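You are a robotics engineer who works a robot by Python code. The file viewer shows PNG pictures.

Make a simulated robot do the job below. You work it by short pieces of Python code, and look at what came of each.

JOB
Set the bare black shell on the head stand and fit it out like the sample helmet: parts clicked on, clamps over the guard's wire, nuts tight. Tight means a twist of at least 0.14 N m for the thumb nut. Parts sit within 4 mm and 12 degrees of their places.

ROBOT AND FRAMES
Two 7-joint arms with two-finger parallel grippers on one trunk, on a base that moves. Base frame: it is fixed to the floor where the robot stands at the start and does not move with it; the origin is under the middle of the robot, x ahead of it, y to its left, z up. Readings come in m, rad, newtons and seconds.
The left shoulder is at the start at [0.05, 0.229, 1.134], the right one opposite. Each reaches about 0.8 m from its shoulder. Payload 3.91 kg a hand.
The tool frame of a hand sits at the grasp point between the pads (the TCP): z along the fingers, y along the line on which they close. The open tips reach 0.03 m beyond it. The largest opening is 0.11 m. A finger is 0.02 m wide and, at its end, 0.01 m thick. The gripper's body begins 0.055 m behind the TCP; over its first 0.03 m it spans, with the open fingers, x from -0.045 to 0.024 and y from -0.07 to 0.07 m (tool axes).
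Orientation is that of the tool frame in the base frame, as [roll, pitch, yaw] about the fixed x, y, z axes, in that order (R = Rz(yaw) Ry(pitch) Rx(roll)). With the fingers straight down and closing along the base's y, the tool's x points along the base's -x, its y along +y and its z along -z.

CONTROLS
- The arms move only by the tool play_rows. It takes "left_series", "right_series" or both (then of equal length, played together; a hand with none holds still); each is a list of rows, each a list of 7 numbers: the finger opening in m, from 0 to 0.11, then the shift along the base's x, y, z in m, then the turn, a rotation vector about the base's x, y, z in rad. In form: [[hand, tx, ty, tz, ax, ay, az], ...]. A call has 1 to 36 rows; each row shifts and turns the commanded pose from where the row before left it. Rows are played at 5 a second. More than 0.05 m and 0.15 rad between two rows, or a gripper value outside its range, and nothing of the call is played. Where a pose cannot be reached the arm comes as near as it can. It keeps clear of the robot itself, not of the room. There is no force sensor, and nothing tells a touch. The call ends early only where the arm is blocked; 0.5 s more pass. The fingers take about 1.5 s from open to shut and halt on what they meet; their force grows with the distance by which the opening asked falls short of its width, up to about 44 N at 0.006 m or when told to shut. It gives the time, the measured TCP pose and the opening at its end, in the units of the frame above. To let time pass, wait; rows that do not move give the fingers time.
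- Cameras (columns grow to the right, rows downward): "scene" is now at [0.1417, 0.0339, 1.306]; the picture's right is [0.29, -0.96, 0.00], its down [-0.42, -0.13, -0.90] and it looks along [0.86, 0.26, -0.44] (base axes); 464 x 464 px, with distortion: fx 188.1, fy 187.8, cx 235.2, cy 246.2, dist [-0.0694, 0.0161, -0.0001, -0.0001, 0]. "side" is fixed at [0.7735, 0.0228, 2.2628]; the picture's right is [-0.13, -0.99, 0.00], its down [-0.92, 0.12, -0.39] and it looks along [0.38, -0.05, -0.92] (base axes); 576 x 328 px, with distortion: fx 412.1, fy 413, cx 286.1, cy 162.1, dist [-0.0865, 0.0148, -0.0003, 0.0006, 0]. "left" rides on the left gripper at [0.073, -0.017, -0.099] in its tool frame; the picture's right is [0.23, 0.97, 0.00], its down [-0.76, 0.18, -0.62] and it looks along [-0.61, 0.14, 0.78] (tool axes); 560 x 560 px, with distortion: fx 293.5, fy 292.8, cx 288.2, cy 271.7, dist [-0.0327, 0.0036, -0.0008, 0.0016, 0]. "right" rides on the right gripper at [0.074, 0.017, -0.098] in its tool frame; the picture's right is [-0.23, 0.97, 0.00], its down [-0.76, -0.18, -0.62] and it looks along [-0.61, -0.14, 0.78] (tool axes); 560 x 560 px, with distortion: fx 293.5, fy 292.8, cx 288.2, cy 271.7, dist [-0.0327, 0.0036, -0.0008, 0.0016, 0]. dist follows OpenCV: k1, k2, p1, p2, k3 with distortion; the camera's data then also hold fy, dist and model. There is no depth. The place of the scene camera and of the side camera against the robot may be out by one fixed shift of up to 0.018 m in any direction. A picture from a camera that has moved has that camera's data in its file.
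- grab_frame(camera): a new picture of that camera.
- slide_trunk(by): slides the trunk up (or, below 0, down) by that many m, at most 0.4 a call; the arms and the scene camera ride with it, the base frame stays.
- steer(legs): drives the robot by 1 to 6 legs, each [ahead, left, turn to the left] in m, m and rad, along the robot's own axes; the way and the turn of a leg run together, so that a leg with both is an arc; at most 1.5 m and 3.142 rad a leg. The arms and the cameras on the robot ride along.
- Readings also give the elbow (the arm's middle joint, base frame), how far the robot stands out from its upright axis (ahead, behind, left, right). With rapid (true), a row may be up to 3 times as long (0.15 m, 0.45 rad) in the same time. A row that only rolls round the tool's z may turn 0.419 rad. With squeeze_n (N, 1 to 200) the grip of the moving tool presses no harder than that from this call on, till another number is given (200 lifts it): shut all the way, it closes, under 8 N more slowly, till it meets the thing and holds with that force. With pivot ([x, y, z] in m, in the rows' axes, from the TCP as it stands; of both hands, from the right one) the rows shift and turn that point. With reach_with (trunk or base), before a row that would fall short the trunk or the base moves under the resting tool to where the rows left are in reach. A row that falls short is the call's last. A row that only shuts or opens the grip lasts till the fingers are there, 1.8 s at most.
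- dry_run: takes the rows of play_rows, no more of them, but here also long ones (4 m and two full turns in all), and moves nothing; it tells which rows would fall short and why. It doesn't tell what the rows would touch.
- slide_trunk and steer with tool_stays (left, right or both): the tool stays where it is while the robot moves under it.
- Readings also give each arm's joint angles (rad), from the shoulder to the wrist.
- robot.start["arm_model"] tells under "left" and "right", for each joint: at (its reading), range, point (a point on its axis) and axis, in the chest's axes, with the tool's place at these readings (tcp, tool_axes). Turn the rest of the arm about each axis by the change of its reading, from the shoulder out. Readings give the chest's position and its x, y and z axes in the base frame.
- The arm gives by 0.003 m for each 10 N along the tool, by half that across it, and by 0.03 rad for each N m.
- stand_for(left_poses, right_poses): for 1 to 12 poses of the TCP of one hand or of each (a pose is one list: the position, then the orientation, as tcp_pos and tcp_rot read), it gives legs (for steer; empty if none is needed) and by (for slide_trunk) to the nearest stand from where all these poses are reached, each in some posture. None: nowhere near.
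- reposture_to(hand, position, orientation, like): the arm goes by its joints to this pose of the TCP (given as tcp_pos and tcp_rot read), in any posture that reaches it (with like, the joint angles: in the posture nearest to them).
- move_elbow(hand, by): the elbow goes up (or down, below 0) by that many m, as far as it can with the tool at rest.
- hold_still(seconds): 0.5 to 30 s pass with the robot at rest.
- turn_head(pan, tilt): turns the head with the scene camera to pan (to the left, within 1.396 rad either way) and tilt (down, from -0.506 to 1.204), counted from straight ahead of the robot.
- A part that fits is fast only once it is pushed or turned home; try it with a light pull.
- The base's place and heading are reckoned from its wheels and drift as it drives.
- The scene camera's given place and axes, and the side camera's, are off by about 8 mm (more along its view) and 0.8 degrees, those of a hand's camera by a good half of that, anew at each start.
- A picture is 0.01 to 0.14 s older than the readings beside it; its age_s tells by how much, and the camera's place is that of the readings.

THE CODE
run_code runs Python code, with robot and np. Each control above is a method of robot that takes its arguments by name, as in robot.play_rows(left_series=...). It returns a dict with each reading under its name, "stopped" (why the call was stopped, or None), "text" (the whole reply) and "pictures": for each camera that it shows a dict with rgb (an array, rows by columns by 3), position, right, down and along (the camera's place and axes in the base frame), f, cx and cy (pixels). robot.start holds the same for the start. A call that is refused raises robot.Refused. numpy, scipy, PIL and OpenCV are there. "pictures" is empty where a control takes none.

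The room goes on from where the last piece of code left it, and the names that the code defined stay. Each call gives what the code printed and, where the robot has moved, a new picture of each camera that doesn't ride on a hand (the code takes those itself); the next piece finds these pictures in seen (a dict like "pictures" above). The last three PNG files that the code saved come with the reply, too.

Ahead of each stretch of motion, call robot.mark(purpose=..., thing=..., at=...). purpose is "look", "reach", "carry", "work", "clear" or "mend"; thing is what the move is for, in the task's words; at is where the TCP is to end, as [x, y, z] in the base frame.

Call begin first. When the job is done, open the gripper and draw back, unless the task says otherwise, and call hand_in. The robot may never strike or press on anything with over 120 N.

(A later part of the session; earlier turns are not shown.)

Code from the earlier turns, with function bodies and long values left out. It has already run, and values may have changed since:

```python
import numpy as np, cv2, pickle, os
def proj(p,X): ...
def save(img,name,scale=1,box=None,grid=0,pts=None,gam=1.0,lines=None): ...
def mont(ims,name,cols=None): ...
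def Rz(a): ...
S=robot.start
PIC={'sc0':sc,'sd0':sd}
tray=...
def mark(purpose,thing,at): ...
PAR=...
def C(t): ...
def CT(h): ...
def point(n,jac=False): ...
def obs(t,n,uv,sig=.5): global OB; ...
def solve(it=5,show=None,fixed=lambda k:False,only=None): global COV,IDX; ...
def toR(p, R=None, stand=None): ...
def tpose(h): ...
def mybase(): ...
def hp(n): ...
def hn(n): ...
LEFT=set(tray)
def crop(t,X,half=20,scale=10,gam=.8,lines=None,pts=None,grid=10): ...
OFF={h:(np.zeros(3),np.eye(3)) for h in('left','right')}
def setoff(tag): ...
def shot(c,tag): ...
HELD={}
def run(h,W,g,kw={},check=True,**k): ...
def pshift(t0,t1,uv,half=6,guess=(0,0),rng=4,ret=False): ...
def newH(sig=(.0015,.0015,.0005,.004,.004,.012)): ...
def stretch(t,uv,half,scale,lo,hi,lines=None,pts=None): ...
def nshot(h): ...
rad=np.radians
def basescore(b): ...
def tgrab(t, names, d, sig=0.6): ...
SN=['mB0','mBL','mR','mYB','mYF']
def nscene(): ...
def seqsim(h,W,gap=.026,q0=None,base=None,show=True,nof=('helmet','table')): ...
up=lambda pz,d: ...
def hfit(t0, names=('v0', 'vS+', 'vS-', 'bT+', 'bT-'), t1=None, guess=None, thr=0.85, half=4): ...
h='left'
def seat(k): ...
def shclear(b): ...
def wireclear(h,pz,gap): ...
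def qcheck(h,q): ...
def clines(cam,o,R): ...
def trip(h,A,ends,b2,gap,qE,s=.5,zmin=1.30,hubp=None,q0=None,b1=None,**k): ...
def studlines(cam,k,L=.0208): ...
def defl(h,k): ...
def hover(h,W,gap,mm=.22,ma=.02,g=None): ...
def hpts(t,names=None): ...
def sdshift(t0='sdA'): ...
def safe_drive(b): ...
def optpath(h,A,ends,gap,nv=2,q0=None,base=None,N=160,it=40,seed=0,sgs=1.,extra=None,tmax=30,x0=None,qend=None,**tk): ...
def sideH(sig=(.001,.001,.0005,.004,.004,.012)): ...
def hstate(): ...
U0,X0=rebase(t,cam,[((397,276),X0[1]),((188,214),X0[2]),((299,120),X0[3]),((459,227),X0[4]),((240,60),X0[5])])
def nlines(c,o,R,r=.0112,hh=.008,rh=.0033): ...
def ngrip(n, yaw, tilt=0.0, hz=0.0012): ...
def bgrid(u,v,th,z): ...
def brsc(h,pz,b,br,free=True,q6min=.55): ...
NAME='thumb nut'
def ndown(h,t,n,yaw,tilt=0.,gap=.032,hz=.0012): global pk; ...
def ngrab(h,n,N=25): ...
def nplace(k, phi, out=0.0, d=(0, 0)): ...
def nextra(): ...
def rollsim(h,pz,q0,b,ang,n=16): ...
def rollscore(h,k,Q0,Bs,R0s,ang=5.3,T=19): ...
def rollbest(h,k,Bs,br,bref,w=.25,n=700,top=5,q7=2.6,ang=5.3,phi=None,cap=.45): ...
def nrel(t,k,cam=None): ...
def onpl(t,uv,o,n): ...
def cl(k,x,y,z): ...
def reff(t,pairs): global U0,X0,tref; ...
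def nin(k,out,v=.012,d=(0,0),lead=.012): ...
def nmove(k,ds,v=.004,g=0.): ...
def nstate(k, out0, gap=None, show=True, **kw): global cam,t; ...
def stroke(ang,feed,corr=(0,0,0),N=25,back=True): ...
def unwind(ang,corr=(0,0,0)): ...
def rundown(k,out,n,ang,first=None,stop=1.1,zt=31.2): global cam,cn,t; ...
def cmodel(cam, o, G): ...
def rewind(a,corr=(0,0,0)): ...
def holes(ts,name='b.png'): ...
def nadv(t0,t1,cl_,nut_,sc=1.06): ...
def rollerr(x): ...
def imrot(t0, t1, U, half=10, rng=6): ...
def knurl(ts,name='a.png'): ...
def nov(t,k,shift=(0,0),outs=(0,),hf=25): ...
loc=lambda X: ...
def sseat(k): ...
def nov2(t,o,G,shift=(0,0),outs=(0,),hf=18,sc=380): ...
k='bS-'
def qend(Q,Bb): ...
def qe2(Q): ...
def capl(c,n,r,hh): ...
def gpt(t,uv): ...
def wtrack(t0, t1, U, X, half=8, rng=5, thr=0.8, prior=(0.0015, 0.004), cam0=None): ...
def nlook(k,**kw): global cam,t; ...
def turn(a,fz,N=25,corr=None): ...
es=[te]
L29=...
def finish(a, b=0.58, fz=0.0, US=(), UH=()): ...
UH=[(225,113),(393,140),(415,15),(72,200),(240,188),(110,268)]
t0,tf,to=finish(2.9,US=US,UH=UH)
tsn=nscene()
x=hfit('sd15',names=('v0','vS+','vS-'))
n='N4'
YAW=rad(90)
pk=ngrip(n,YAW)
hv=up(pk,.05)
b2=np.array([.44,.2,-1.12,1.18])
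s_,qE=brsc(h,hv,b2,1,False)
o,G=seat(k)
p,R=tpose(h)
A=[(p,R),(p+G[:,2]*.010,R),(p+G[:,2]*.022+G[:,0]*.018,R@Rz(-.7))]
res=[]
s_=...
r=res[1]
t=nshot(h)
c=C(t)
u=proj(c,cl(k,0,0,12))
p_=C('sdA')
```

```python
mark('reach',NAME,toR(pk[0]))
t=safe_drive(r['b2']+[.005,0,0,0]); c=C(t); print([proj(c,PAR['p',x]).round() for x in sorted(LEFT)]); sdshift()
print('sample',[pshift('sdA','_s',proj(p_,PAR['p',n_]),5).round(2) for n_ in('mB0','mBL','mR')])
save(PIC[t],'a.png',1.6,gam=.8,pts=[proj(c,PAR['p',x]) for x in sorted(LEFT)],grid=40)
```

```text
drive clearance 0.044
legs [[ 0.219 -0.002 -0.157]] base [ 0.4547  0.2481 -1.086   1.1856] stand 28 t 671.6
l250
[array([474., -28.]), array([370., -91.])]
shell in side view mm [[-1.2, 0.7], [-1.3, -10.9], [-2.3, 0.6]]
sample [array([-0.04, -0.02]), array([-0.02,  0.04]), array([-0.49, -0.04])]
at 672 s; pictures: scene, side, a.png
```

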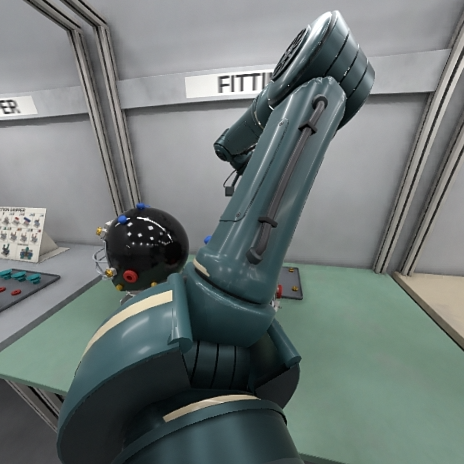

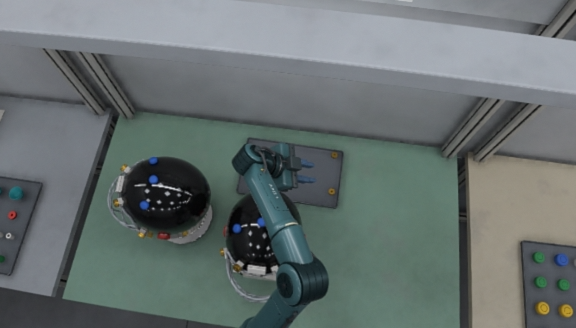

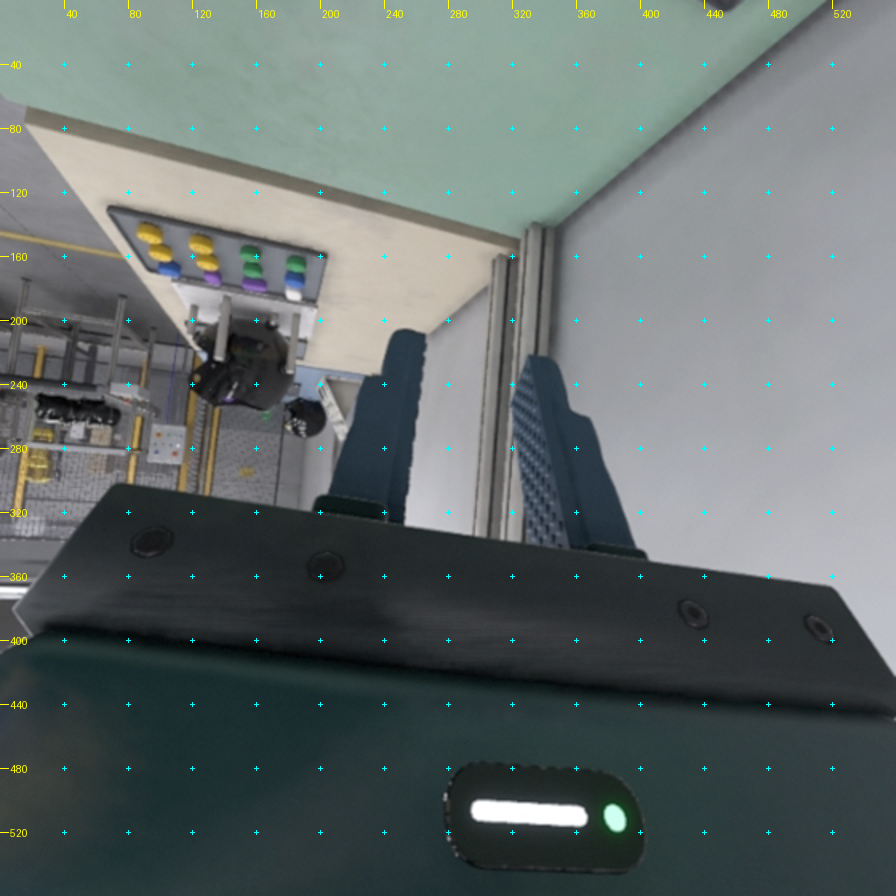

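```python
ts_=nscene(); tgrab(ts_,SN[:3],np.zeros(2),.5) if all(n_ in tray for n_ in SN[:3]) else print('no tray entries')
W,q,s=optpath(h,[tpose(h)],[hv,pk],.030,nv=1,it=40,tmax=25,m=1.1,arm=1.3)
t=hover(h,W[:-1],.030)
c=C(t); pts=np.array([proj(c,PAR['p',x]) for x in sorted(LEFT)]); print(pts.round(1))
save(PIC[t],'a.png',1.6,gam=.8,pts=pts,grid=40)
```

```text
mB0 [2.1 0.1] mBL [2.3 0.1] mR [ 1.9 -0.2] sc49 3 rms 0.13 worst mBL [-0.1 -0.1] | nuis [-0.  -0.1 -0.1] [ 0.03 -0.01  0.01]
base [ 0.4545  0.2502 -1.0808  1.1856] sd [4.2 6.3 9.6]
1.00 m 1.93 arm 1.36 self 4.92 body 1.22 fing 3.06 err 1.49 el 1.54 rows 8 q [1.6  0.35 1.97 0.87 1.28 1.28 1.48]
1 m 0.41 arm 0.065 self 4.92 err 1.5 [2.17 0.24 1.79 1.43 1.33 1.43 1.14] {'helmet': (30.8, [81, -17, -108])}
2 m 0.61 arm 0.046 self 5.32 err 1.5 [1.7  0.33 1.91 0.91 1.24 1.35 1.47] {'helmet': (32.6, [81, -17, -108])}
left at [1.1988 0.1075 0.966 ] meas-cmd mm [-0.6  0.4 -0.2] deg [-0.34  0.05  0.14] gap 0.0304 q [1.68 0.33 1.89 0.91 1.27 1.37 1.46] elb [0.9  0.11 1.21] cz 1.1856
q diff [-0.01 -0.   -0.02 -0.    0.03  0.02 -0.01] margin 0.64
l251
[[491.  234.1]
 [294.4 195.2]]
at 675 s; pictures: scene, side, a.png
```

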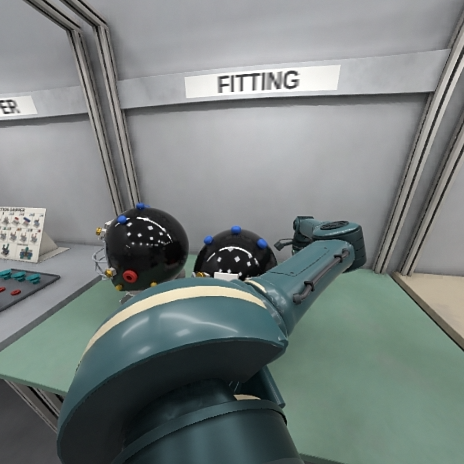

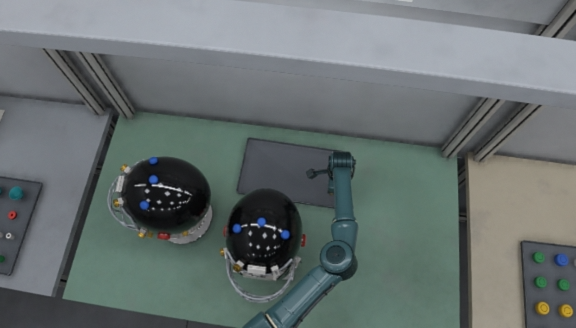

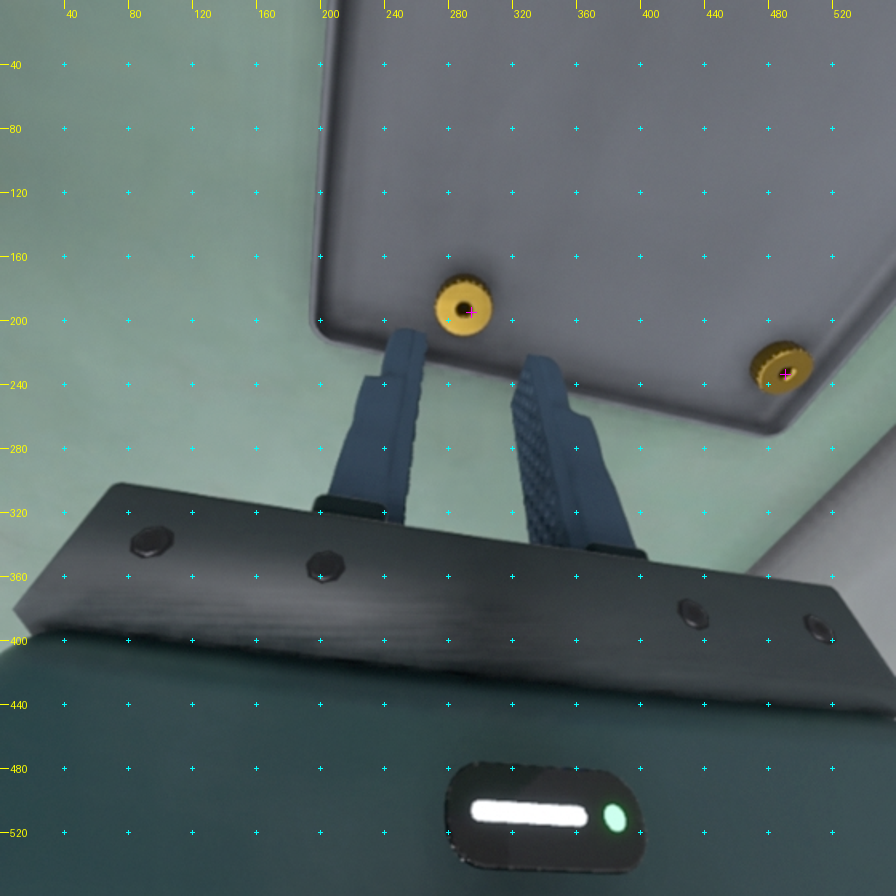

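```python
tgrab(t,['N1','N4'],np.array([-4,-4]))
t=ndown(h,t,'N4',YAW,gap=.030)
```

```text
N1 [-2.9 -4.6] N4 [-5.  -4.2] l251 2 rms 0.34 worst N1 [-0.   0.4] | nuis [0.4 0.8 0.1] [-0.05  0.01  0.06]
base [ 0.4576  0.2489 -1.0813  1.1856] sd [1.6 3.2 4. ]
l251 n 48/48 res 0.07 d mm [ 0.02 -0.11 -0.02] deg [-0.  0.  0.] sd [0.04 0.08 0.18 0.01 0.01 0.01]
offset cmd-true mm [ 0.5 -1.2 -0.5] deg [ 0.3  -0.01 -0.05]
left at [1.1991 0.1089 0.9154] meas-cmd mm [ 2.1  1.8 -0.3] deg [-0.12  0.16 -0.01] gap 0.0304 q [1.58 0.34 1.94 0.87 1.31 1.3  1.48] elb [0.91 0.11 1.18] cz 1.1856
l252 n 48/48 res 0.17 d mm [0.22 0.37 0.25] deg [-0.  0.  0.] sd [0.05 0.15 0.25 0.01 0.01 0.01]
nut in tool [ 0.14 -1.34 30.76] axis [ 0.003 -0.002 -1.   ]
at 676 s; pictures: scene, side, a.png
```

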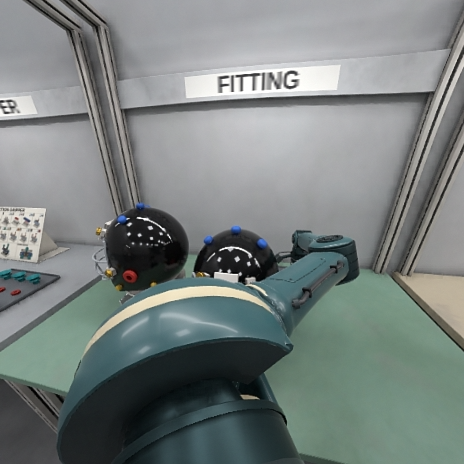

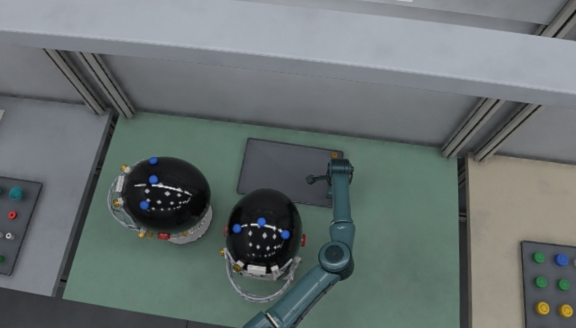

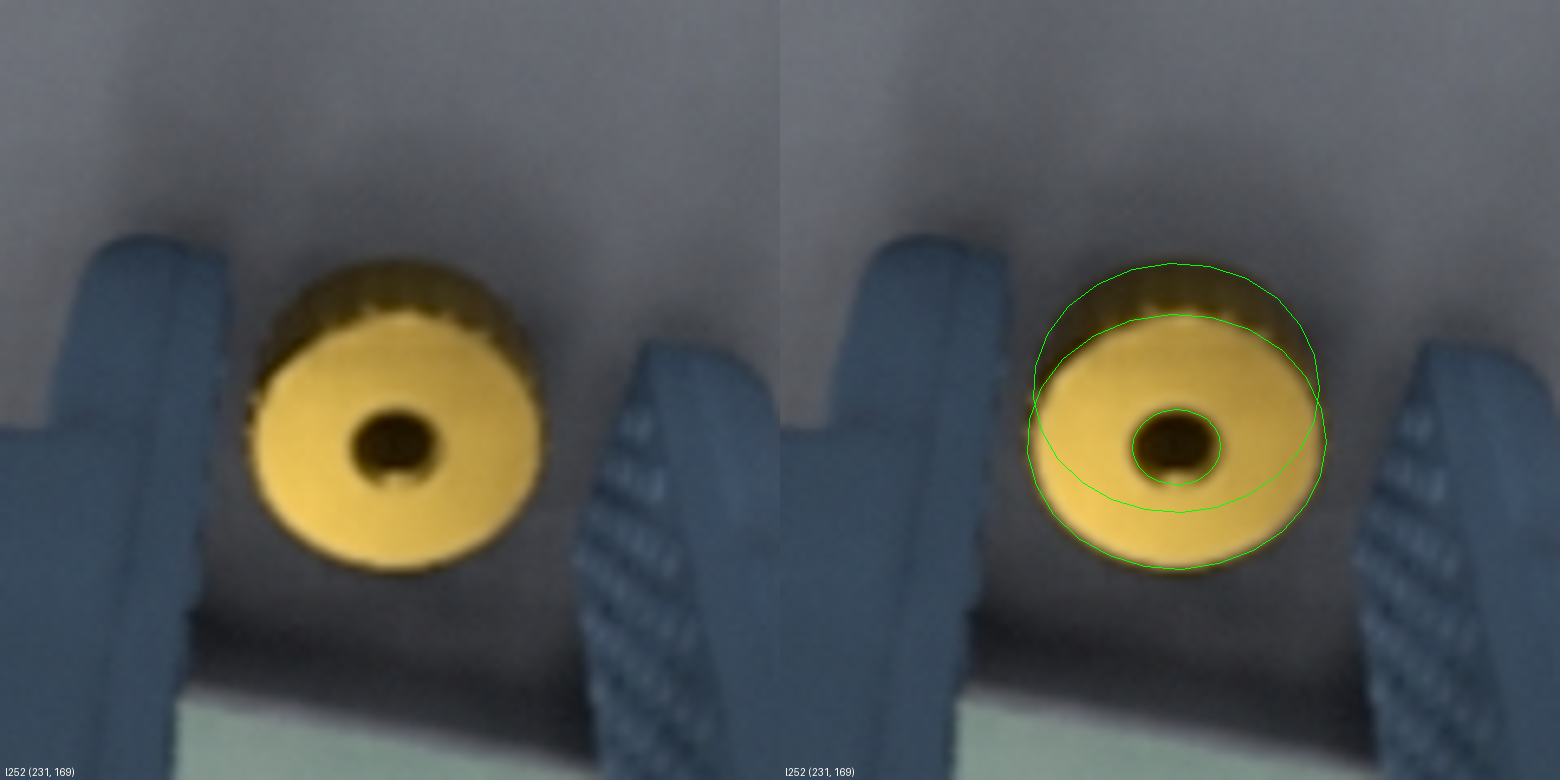

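```python
t=ngrab(h,'N4'); c0=HELD[h][0].copy()
HELD[h]=(np.array([c0[0],0,c0[2]]),np.diag([-1.,1,-1])); OFF[h]=(np.zeros(3),np.eye(3)); sideH(); hstate()
k='bT+'
Bs=bgrid(np.arange(.08,.40,.04),np.arange(0,.6,.05),[-.9,-1.1,-1.3,-1.5,-1.7],[1.185]); Bs=Bs[(basescore(Bs)>.6)&(shclear(Bs)>.025)]; print(len(Bs))
opts=rollbest(h,k,Bs,1,mybase(),n=1500,top=8,q7=2.75,ang=5.7,cap=.38)
```

```text
gap 0.0204
l253 n 26/48 res 0.22 d mm [ 0.05 -0.08  0.41] deg [-0.1 -0.3  0. ] sd [0.23 0.1  0.34 0.27 0.26 0.01]
[ 0.09 -0.08 30.35] [ 0.008  0.001 -1.   ]
v0 [2. 1.] 0.96 vS+ [1.4 0.5] 0.97 vS- [2.  0.7] 0.99 -> [1.8 0.7] yaw -0.2
H [0.9961 0.3279 1.0747] [0.   0.   0.82] base [ 0.4576  0.2489 -1.0813  1.1856]
480
  br1 0.38 b [ 0.16  0.25 -1.3   1.18] phi 165 [ 1.88 -0.02  1.57  2.1   1.84  0.39  2.75] -> [ 0.83  0.32  1.    2.1   2.13  1.44 -2.41]
  br1 0.39 b [ 0.16  0.25 -1.3   1.18] phi 169 [ 1.77 -0.01  1.5   2.1   1.84  0.5   2.75] -> [ 0.74  0.37  0.97  2.1   2.19  1.53 -2.42]
  br1 0.38 b [ 0.08  0.25 -1.1   1.18] phi 199 [ 1.47 -0.02  1.3   1.69  1.65  0.76  2.75] -> [ 1.09  0.17  0.94  1.69  1.96  1.18 -2.83]
  br1 0.41 b [ 0.08  0.25 -1.1   1.18] phi 200 [1.37 0.01 1.21 1.69 1.73 0.86 2.75] -> [ 0.84  0.39  0.7   1.69  2.21  1.47 -2.67]
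  br1 0.43 b [ 0.08  0.2  -1.1   1.18] phi 182 [1.75 0.03 1.55 1.75 1.65 0.48 2.75] -> [ 1.17  0.18  1.07  1.75  2.    1.08 -2.73]
  br1 0.43 b [ 0.08  0.2  -1.1   1.18] phi 183 [1.66 0.03 1.47 1.75 1.71 0.58 2.75] -> [ 0.94  0.33  0.9   1.75  2.17  1.32 -2.61]
  br1 0.45 b [ 0.08  0.2  -1.1   1.18] phi 185 [1.56 0.05 1.39 1.75 1.77 0.68 2.75] -> [ 0.76  0.48  0.78  1.75  2.34  1.5  -2.48]
  br1 0.39 b [ 0.08  0.3  -1.1   1.18] phi 211 [ 1.3  -0.02  1.1   1.61  1.65  0.96  2.75] -> [ 1.04  0.18  0.79  1.61  1.94  1.28 -2.87]
at 677 s; pictures: scene, side, a.png
```

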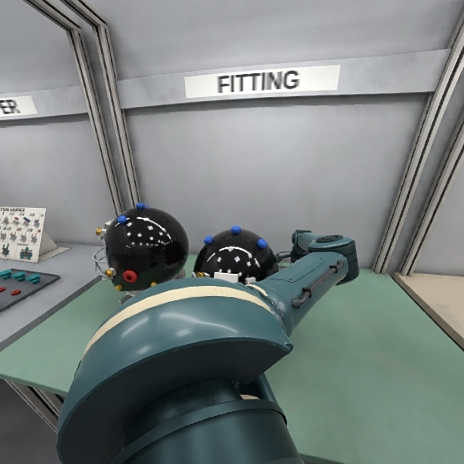

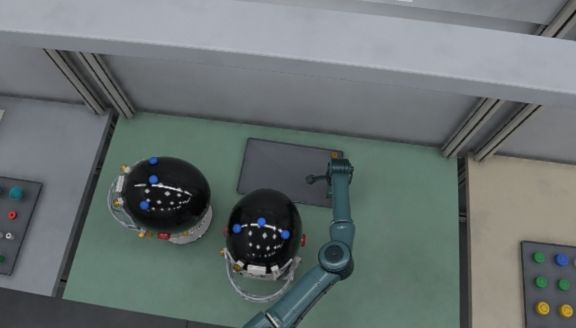

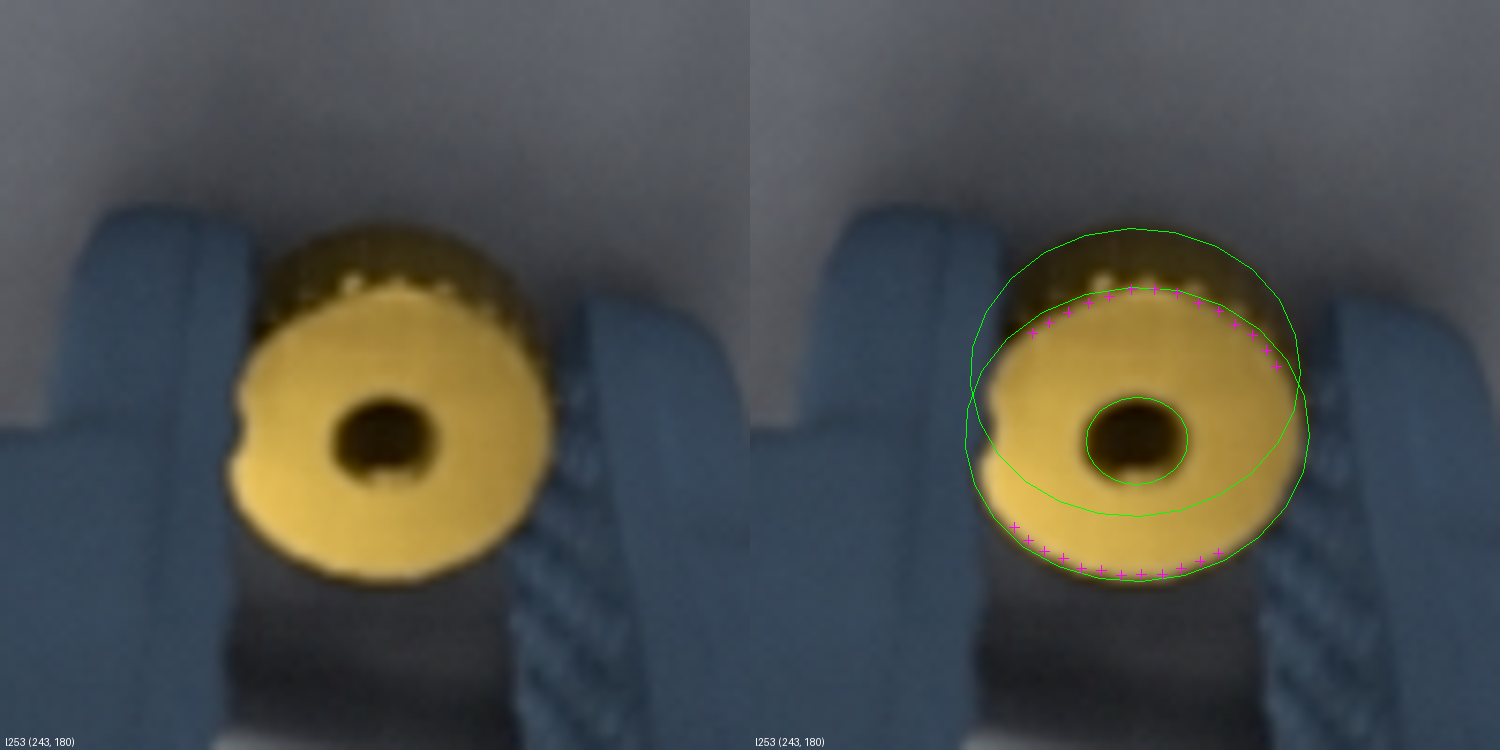

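```python
HELD[h]=(np.array([-.00005,0,.0306]),HELD[h][1])
PH=rad(190); b2=np.array([.11,.22,-1.12,1.185]); ends=[nplace(k,PH,.045),nplace(k,PH,.007)]
qE=np.array([1.6,.03,1.4,1.85,1.7,.65,2.65])
qend=lambda Q,Bb:np.minimum(np.minimum(rollscore(h,k,Q,Bb,np.tile(ends[1][1],(len(Q),1,1)),5.5,13)[0]/.33,(Bb[:,0]-.03)/.03),(Q[:,6]-2.3)/.2)
A=[tpose(h),up(tpose(h),.035)]
res=[]
for s_,sd in[(.5,2),(.7,3)]:
    r=trip(h,A,ends,b2,.021,qE,s=s_,seed=sd,zmin=1.2,it=50,tmax=55,extra=nextra(),wd=.2,m=1.0,arm=1.3,qend=qend); res.append(r); print(r['s'],r['q'].round(2),r['qe'].round(2))
for r in res: rollsim(h,ends[1],r['qe'],r['b2'],5.5)
```

```text
cem 50 its best 0.828
m 1.20 arm 1.59 self 4.01 body 1.20 fing 3.64 err 1.49 el 1.64 rows 10 q [ 2.03 -0.04  1.44  1.59  1.37  1.05  2.02]
m 1.00 arm 5.52 self 3.81 body 6.37 fing 2.24 err 1.48 el 3.69 rows 7 q [ 1.73 -0.09  1.51  1.91  1.76  0.53  2.5 ]
[1. 1. 1. 1. 1. 1.] b2 [ 0.114  0.192 -1.081  1.185] drive 0.35 hub [1.204 0.225 1.224] -> [0.861 0.168 1.224]
1.0 [ 2.03 -0.04  1.44  1.59  1.37  1.05  2.02] [ 1.73 -0.09  1.51  1.91  1.76  0.53  2.5 ]
cem 50 its best 0.828
m 1.10 arm 1.59 self 3.97 body 1.39 fing 3.64 err 1.49 el 1.64 rows 12 q [ 1.97 -0.07  1.36  1.63  1.39  0.99  2.21]
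m 1.01 arm 5.52 self 3.85 body 6.60 fing 2.24 err 1.49 el 3.71 rows 5 q [ 1.69 -0.09  1.48  1.93  1.79  0.57  2.5 ]
[1. 1. 1. 1. 1. 1.] b2 [ 0.117  0.191 -1.083  1.185] drive 0.35 hub [1.204 0.241 1.245] -> [0.863 0.182 1.245]
1.0 [ 1.97 -0.07  1.36  1.63  1.39  0.99  2.21] [ 1.69 -0.09  1.48  1.93  1.79  0.57  2.5 ]
roll m 2.51 arm 5.52 self 4.33 body 10.27 fing 4.77 err 1.50 el 4.16 rows 41 q [ 0.94  0.23  0.89  1.91  2.15  1.35 -2.6 ] dq [-0.79  0.32 -0.62 -0.    0.39  0.82 -5.11]
roll m 2.51 arm 5.52 self 4.37 body 10.27 fing 4.77 err 1.50 el 4.19 rows 41 q [ 0.86  0.29  0.85  1.93  2.2   1.44 -2.56] dq [-0.83  0.38 -0.63 -0.    0.41  0.86 -5.06]
at 677 s; pictures: none, as the robot has not moved
```

```python
r=res[0]; open('lib29.py','w').write(L29)
mark('carry',NAME,toR(ends[1][0]))
run(h,r['W1'],0.); qcheck(h,r['q']); print('gap',S[h+'_finger_gap'])
t=safe_drive(r['b2']); ts_=nscene()
mont([save(PIC[t],None,1.4,gam=.7,pts=hpts(t)),save(PIC[ts_],None,1.7,gam=.7)],'a.png')
```

```text
left at [1.1931 0.2025 1.2245] meas-cmd mm [ 2.3 -1.7  0. ] deg [-0.36 -0.27 -0.11] gap 0.0203 q [ 2.04 -0.04  1.46  1.58  1.37  1.04  2.02] elb [0.8  0.07 1.33] cz 1.1866
q diff [ 0.01  0.    0.01 -0.01 -0.   -0.01  0.01] margin 0.36
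gap 0.0203
drive clearance 0.047
legs [[-0.111 -0.329 -0.   ]] base [ 0.1061  0.1845 -1.0771  1.1852] stand 29 t 683.7
l254
at 684 s; pictures: scene, side, a.png
```

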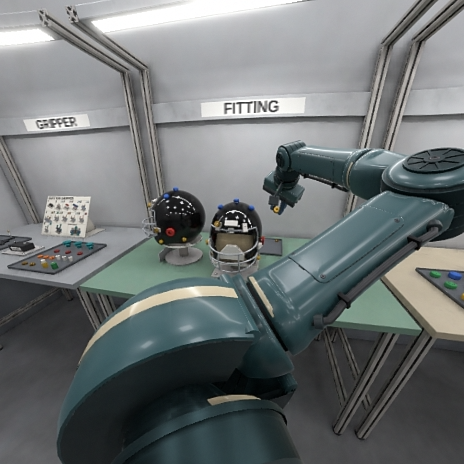

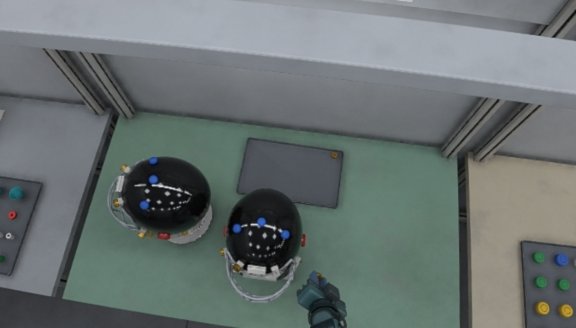

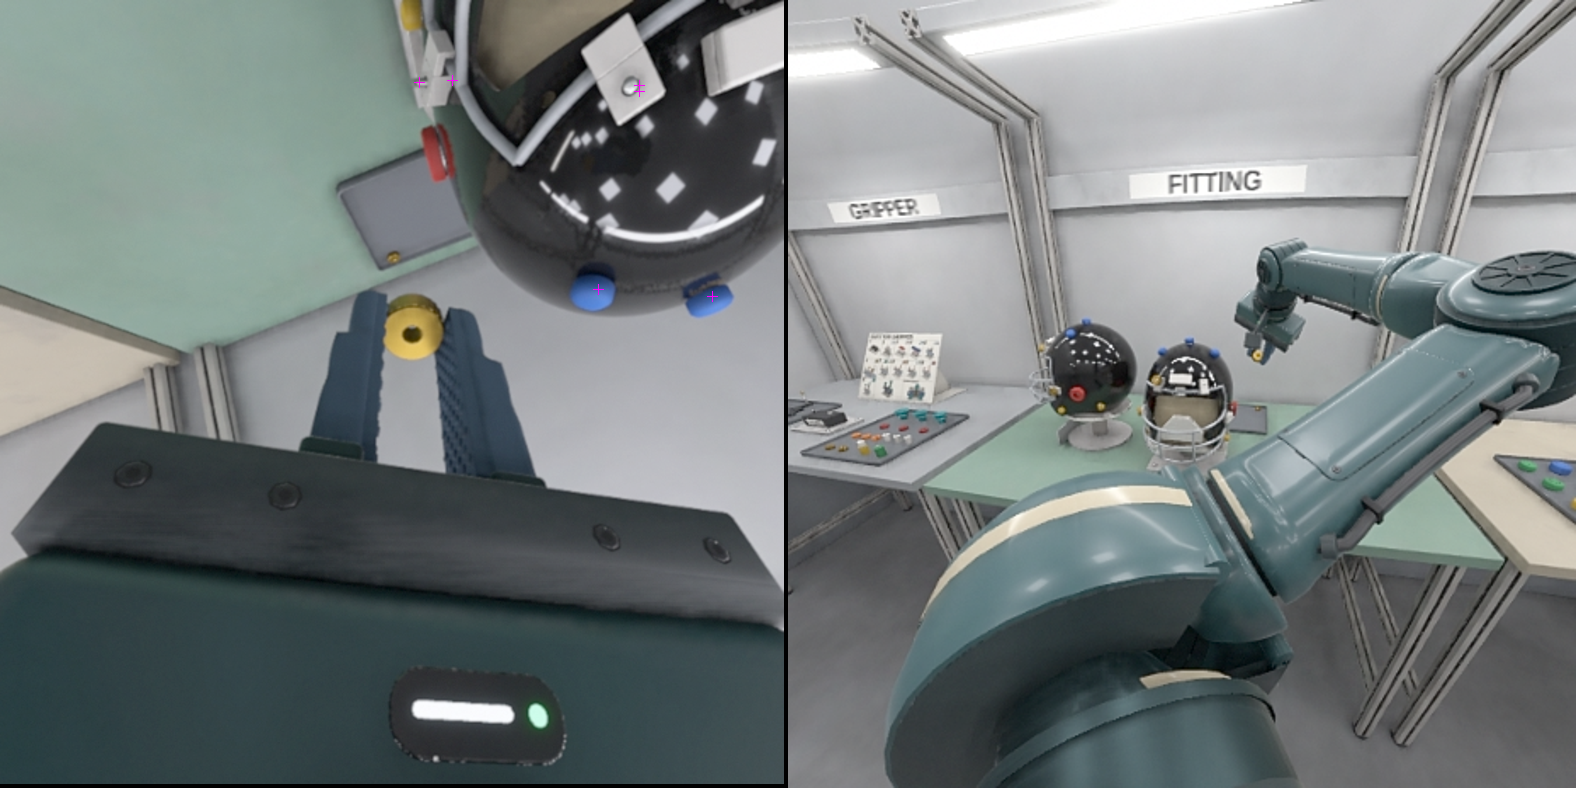

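```python
c=C(t); nm=['H:bTt+','H:bSt+','N1']; print([proj(c,point(n_)).round(1) for n_ in nm])
mont([crop(t,proj(c,point(n_)),16,16,.9,pts=[proj(c,point(n_))],grid=5) for n_ in nm],'a.png')
```

```text
[array([456.4,  60.7]), array([299.8,  59.1]), array([283.1, 183.4])]
at 684 s; pictures: a.png
```

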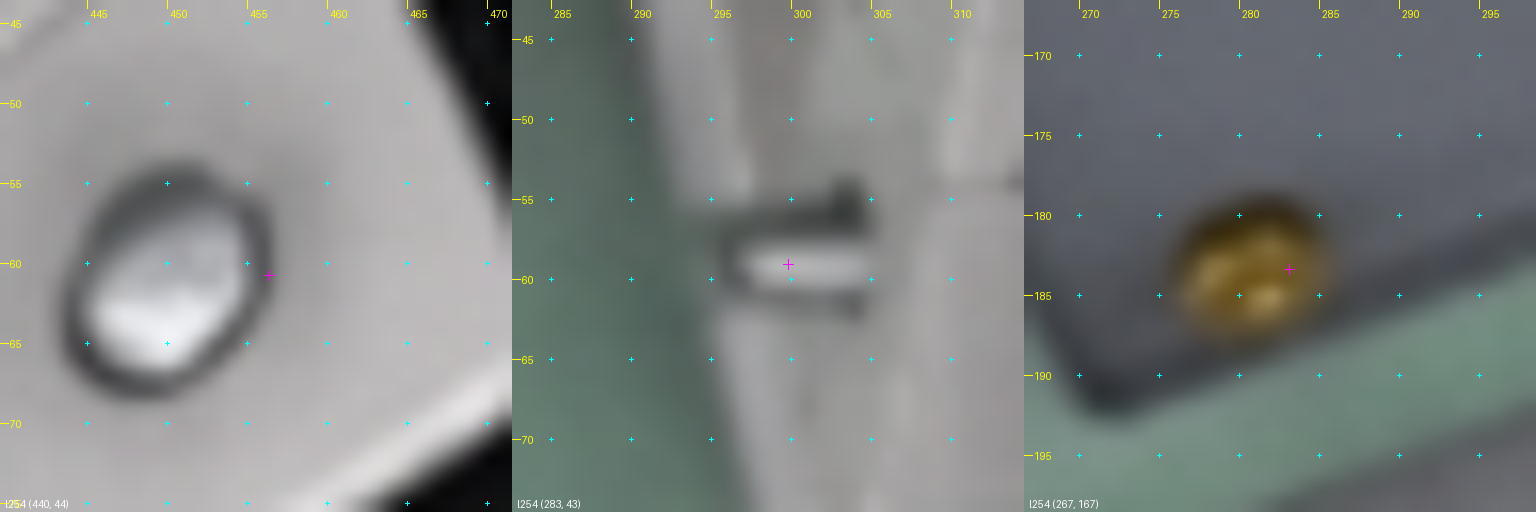

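```python
newH((.001,.001,.0005,.006,.006,.012))
obs(t,'H:bTt+',(450,59.3),.6); obs(t,'H:bSt+',(296.5,58.5),.5); obs(t,'N1',(280.7,183.5),.4); solve(4,show=(t,)); hstate()
ends=[nplace(k,PH,.045),nplace(k,PH,.007)]
W,q,s=optpath(h,[tpose(h)],ends,.021,nv=1,it=30,tmax=25,extra=nextra(),m=1.0)
t=hover(h,W[:-1],.021,g=0.)
c=C(t); o,G=seat(k)
mont([crop(t,(290,190),100,3.9,.8,grid=20),crop(t,(290,190),100,3.9,.8,lines=clines(c,o,G)[:2]+studlines(c,k)[:1]+nlines(CT(h),*HELD[h]),grid=0)],'a.png')
save(PIC[t],'b.png',2,gam=.7,grid=40,pts=hpts(t))
```

```text
l254 3 rms 0.20 worst H:bSt+ [-0.2 -0. ] | nuis [ 0.1  0.5 -0.1] [-0.02  0.02  0.  ]
H [0.9962 0.3281 1.0746] [ 0.2  -0.21  1.19] base [ 0.1077  0.1824 -1.0715  1.1852]
1.00 m 1.08 arm 5.52 self 3.80 body 9.21 fing 2.21 err 1.48 el 3.71 rows 7 q [ 1.74 -0.07  1.53  1.89  1.77  0.51  2.49]
1 m 0.26 arm 0.138 self 3.80 err 1.5 [ 1.91 -0.14  1.46  1.84  1.57  0.77  2.2 ] {}
2 m 0.22 arm 0.138 self 3.82 err 1.5 [ 1.76 -0.18  1.49  1.97  1.68  0.53  2.55] {}
left at [0.8119 0.2336 1.1721] meas-cmd mm [-0.4  1.7  1. ] deg [0.17 0.08 0.22] gap 0.0203 q [ 1.74 -0.17  1.48  1.97  1.69  0.54  2.54] elb [ 0.42 -0.03  1.24] cz 1.1852
q diff [-0.01  0.01 -0.01 -0.    0.01  0.01 -0.  ] margin 0.23
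l255
at 686 s; pictures: scene, side, a.png, b.png
```

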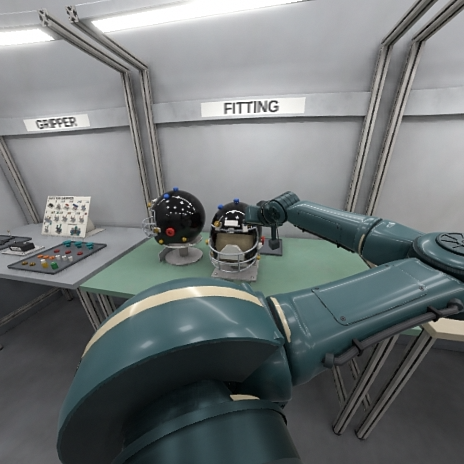

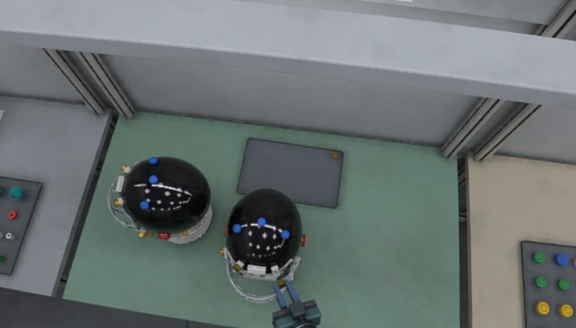

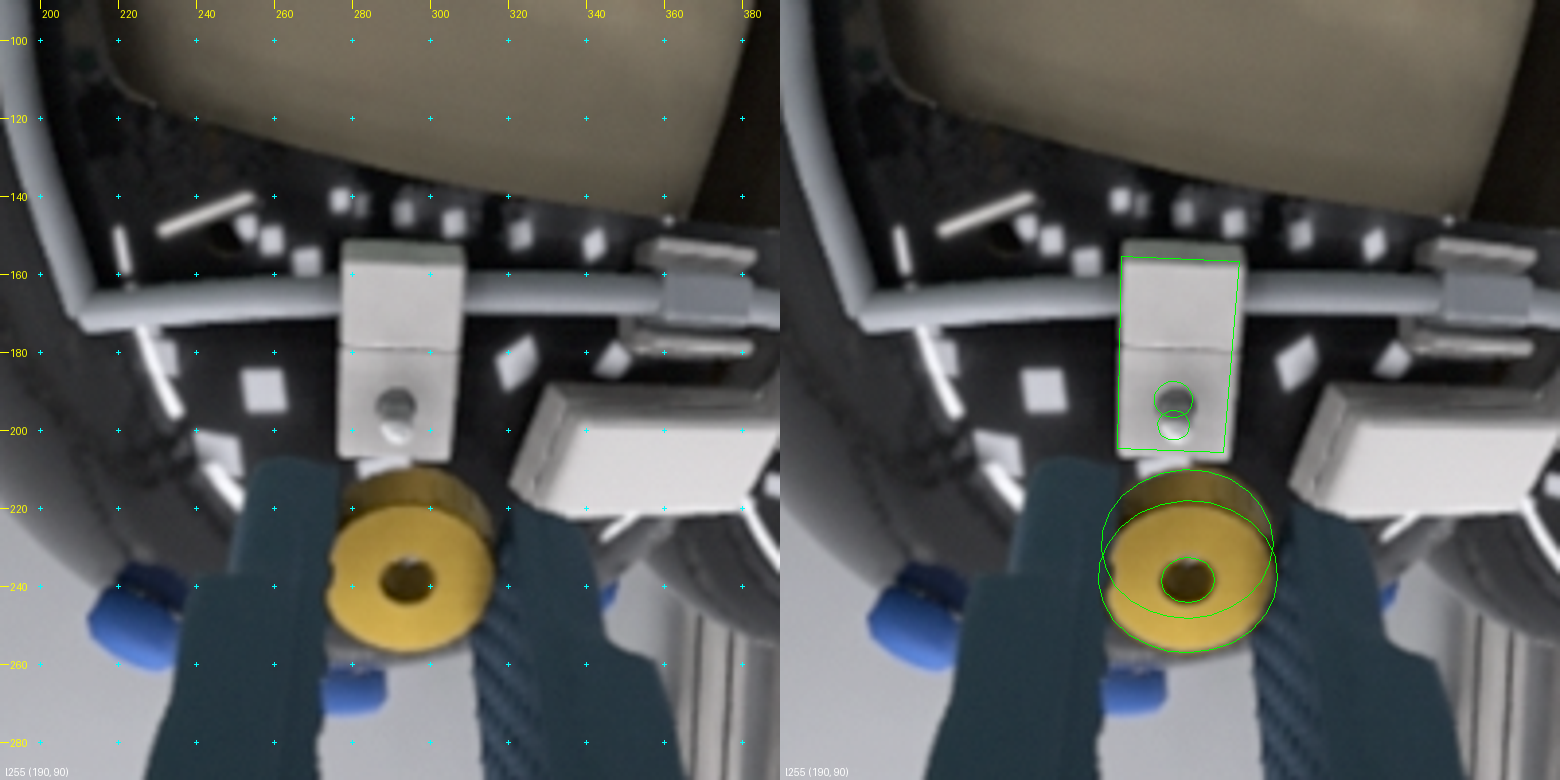

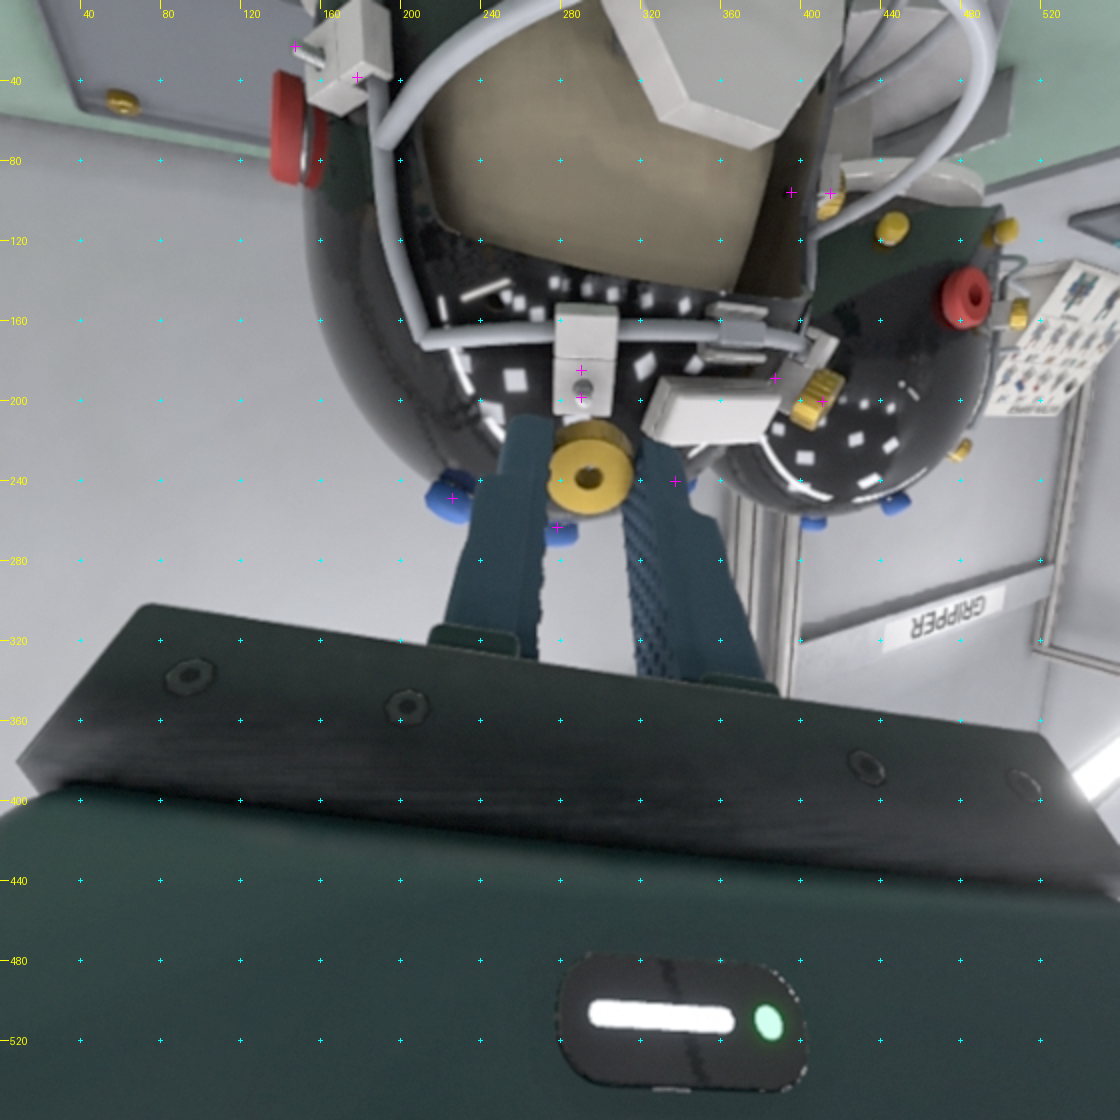

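```python
print([proj(c,hp(n_)).round(1) for n_ in('bTt+','bSt+')],proj(c,cl(k,0,0,11.3)).round(1),proj(c,PAR['p','N1']).round(1))
mont([stretch(t,(291,196),12,21,60,230),crop(t,proj(c,hp('bSt+')),14,18,.9,pts=[proj(c,hp('bSt+'))],grid=5),crop(t,proj(c,cl('bT-',0,0,17)),25,10,.8,lines=nlines(c,cl('bT-',0,0,12.8),seat('bT-')[1]),grid=5)],'a.png')
```

```text
[array([290.7, 198.6]), array([147.4,  23.2])] [290.5 192.1] [60.  52.3]
at 686 s; pictures: a.png
```

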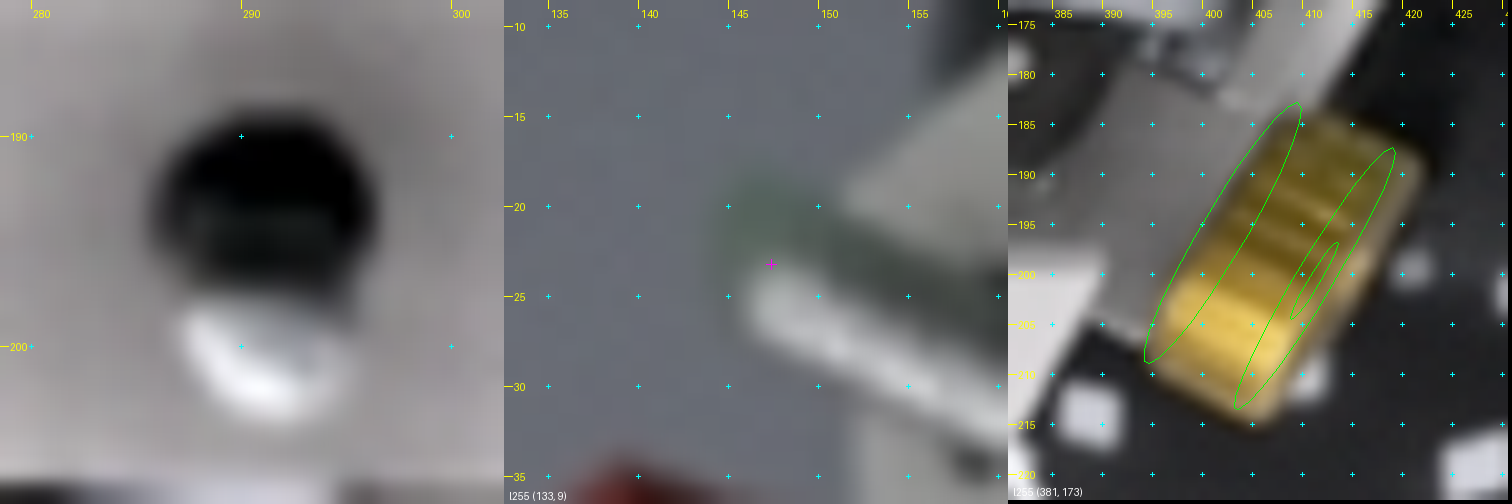

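```python
obs(t,'H:bTt+',(291.3,200.0),.2); obs(t,'H:bSt+',(146.5,22.5),.6); obs(t,'H:bTt-',proj(c,hp('bTt-'))+[1.2,.7],.6); solve(4,show=(t,)); hstate(); nrel(t,k)
c=C(t); o,G=seat(k); nb=hn('bump'); ob=hp('bump')+nb*.011
prs=[((212,171),gpt(t,(212,171))),((192,70),gpt(t,(192,70))),((278,155),cl(k,22.2,-8.75,8)),((308,156),cl(k,22.2,8.75,8)),((360,163),gpt(t,(360,163))),((332,190),hp('bump')),((390,192),onpl(t,(390,192),ob,nb)),((412,200),cl('bT-',0,0,17))]
reff(t,prs); print([(np.linalg.norm(x-c['position'])*1e3).round() for x in X0])
shot('side','sdA'); setoff(t); nin(k,.0135); d=nlook(k)
```

```text
l255 3 rms 0.16 worst H:bSt+ [0.1 0.2] | nuis [-0.2 -0.5  0.4] [-0.01  0.01  0.  ]
H [0.9962 0.3281 1.0747] [ 0.14 -0.1   1.23] base [ 0.1088  0.183  -1.0717  1.1852]
l255 nut over clamp mm [-1.02 -1.3  42.37] in tool xy [-0.78  1.46] tilt [0.2 0.1]
[np.float64(207.0), np.float64(219.0), np.float64(184.0), np.float64(183.0), np.float64(201.0), np.float64(219.0), np.float64(223.0), np.float64(254.0)]
offset cmd-true mm [-0.8 -2.  -0.2] deg [-0.15 -0.02 -0.14]
left at [0.8348 0.2438 1.1557] meas-cmd mm [-0.1  0.7 -1.3] deg [ 0.37 -0.01  0.36] gap 0.0203 q [ 1.72 -0.09  1.51  1.9   1.75  0.52  2.51] elb [ 0.44 -0.02  1.23] cz 1.1852
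l256 nut over clamp mm [ 2.08  0.65 13.7 ] in tool xy [ 1.93 -1.01] tilt [0.1 0.1]
[-0.5 -0.3] 0.99 [-0.5 -1. ] 0.99 [ 0.  -1.7] 0.94 [ 0. -5.] 0.92 [ 0.5 -0.8] 0.95 [1.  1.2] 0.93 [ 1.2 -0.7] 0.92 [ 0.5 -1.2] 0.88 
cam corr [0.8 0.4 0.6] [0.06 0.14 0.  ] res 0.37
l256 nut over clamp mm [ 1.34  0.76 13.05] in tool xy [ 1.19 -0.98] tilt [-0.   0.2]
at 687 s; pictures: scene, side, a.png
```

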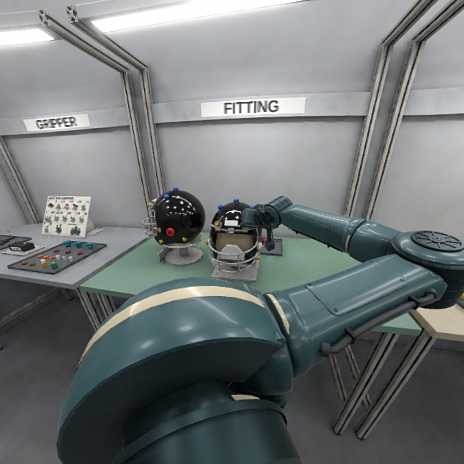

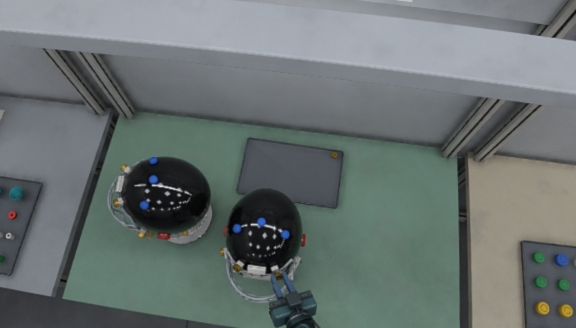

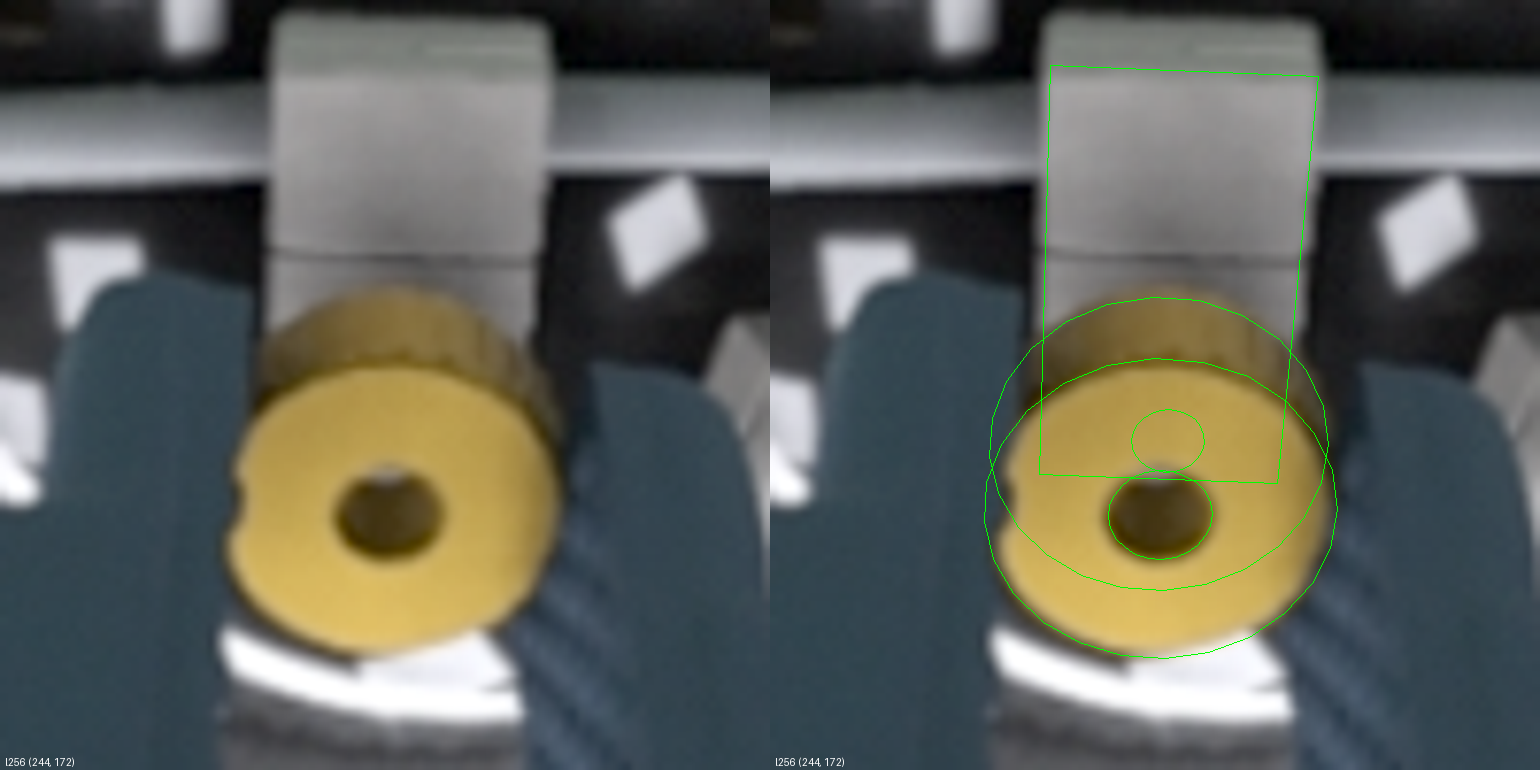

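```python
nmove(k,[(-1.2,-.8,-1.2),(-1.2,-.8,-5)],v=.0025); d=nlook(k); sdshift(); defl(h,k)
```

```text
left at [0.8395 0.2469 1.1555] meas-cmd mm [ 0.6  0.7 -0.3] deg [ 0.37 -0.01  0.36] gap 0.0203 q [ 1.72 -0.08  1.51  1.89  1.76  0.52  2.51] elb [ 0.45 -0.01  1.23] cz 1.1852
l257 nut over clamp mm [-0.15  0.4   9.14] in tool xy [-0.22 -0.37] tilt [0.1 0.1]
[ 0.  -0.3] 0.99 [0.2 0. ] 1.00 [-0.3 -2. ] 0.93 [-0.3 -2.2] 0.93 [-0.3 -1. ] 0.96 [0.7 0.8] 0.93 [-0.8 -0.8] 0.93 [-0.3 -1.8] 0.83 
cam corr [-0.5 -0.2  1.3] [-0.    0.3  -0.01] res 0.44
l257 nut over clamp mm [-0.46  0.34  9.87] in tool xy [-0.51 -0.25] tilt [-0.1  0.2]
shell in side view mm [[0.0, 0.0], [0.0, -0.0], [0.0, 0.0]]
measured - commanded in seat frame mm [-0.1 -0.3 -0.9]
at 688 s; pictures: scene, side, a.png
```

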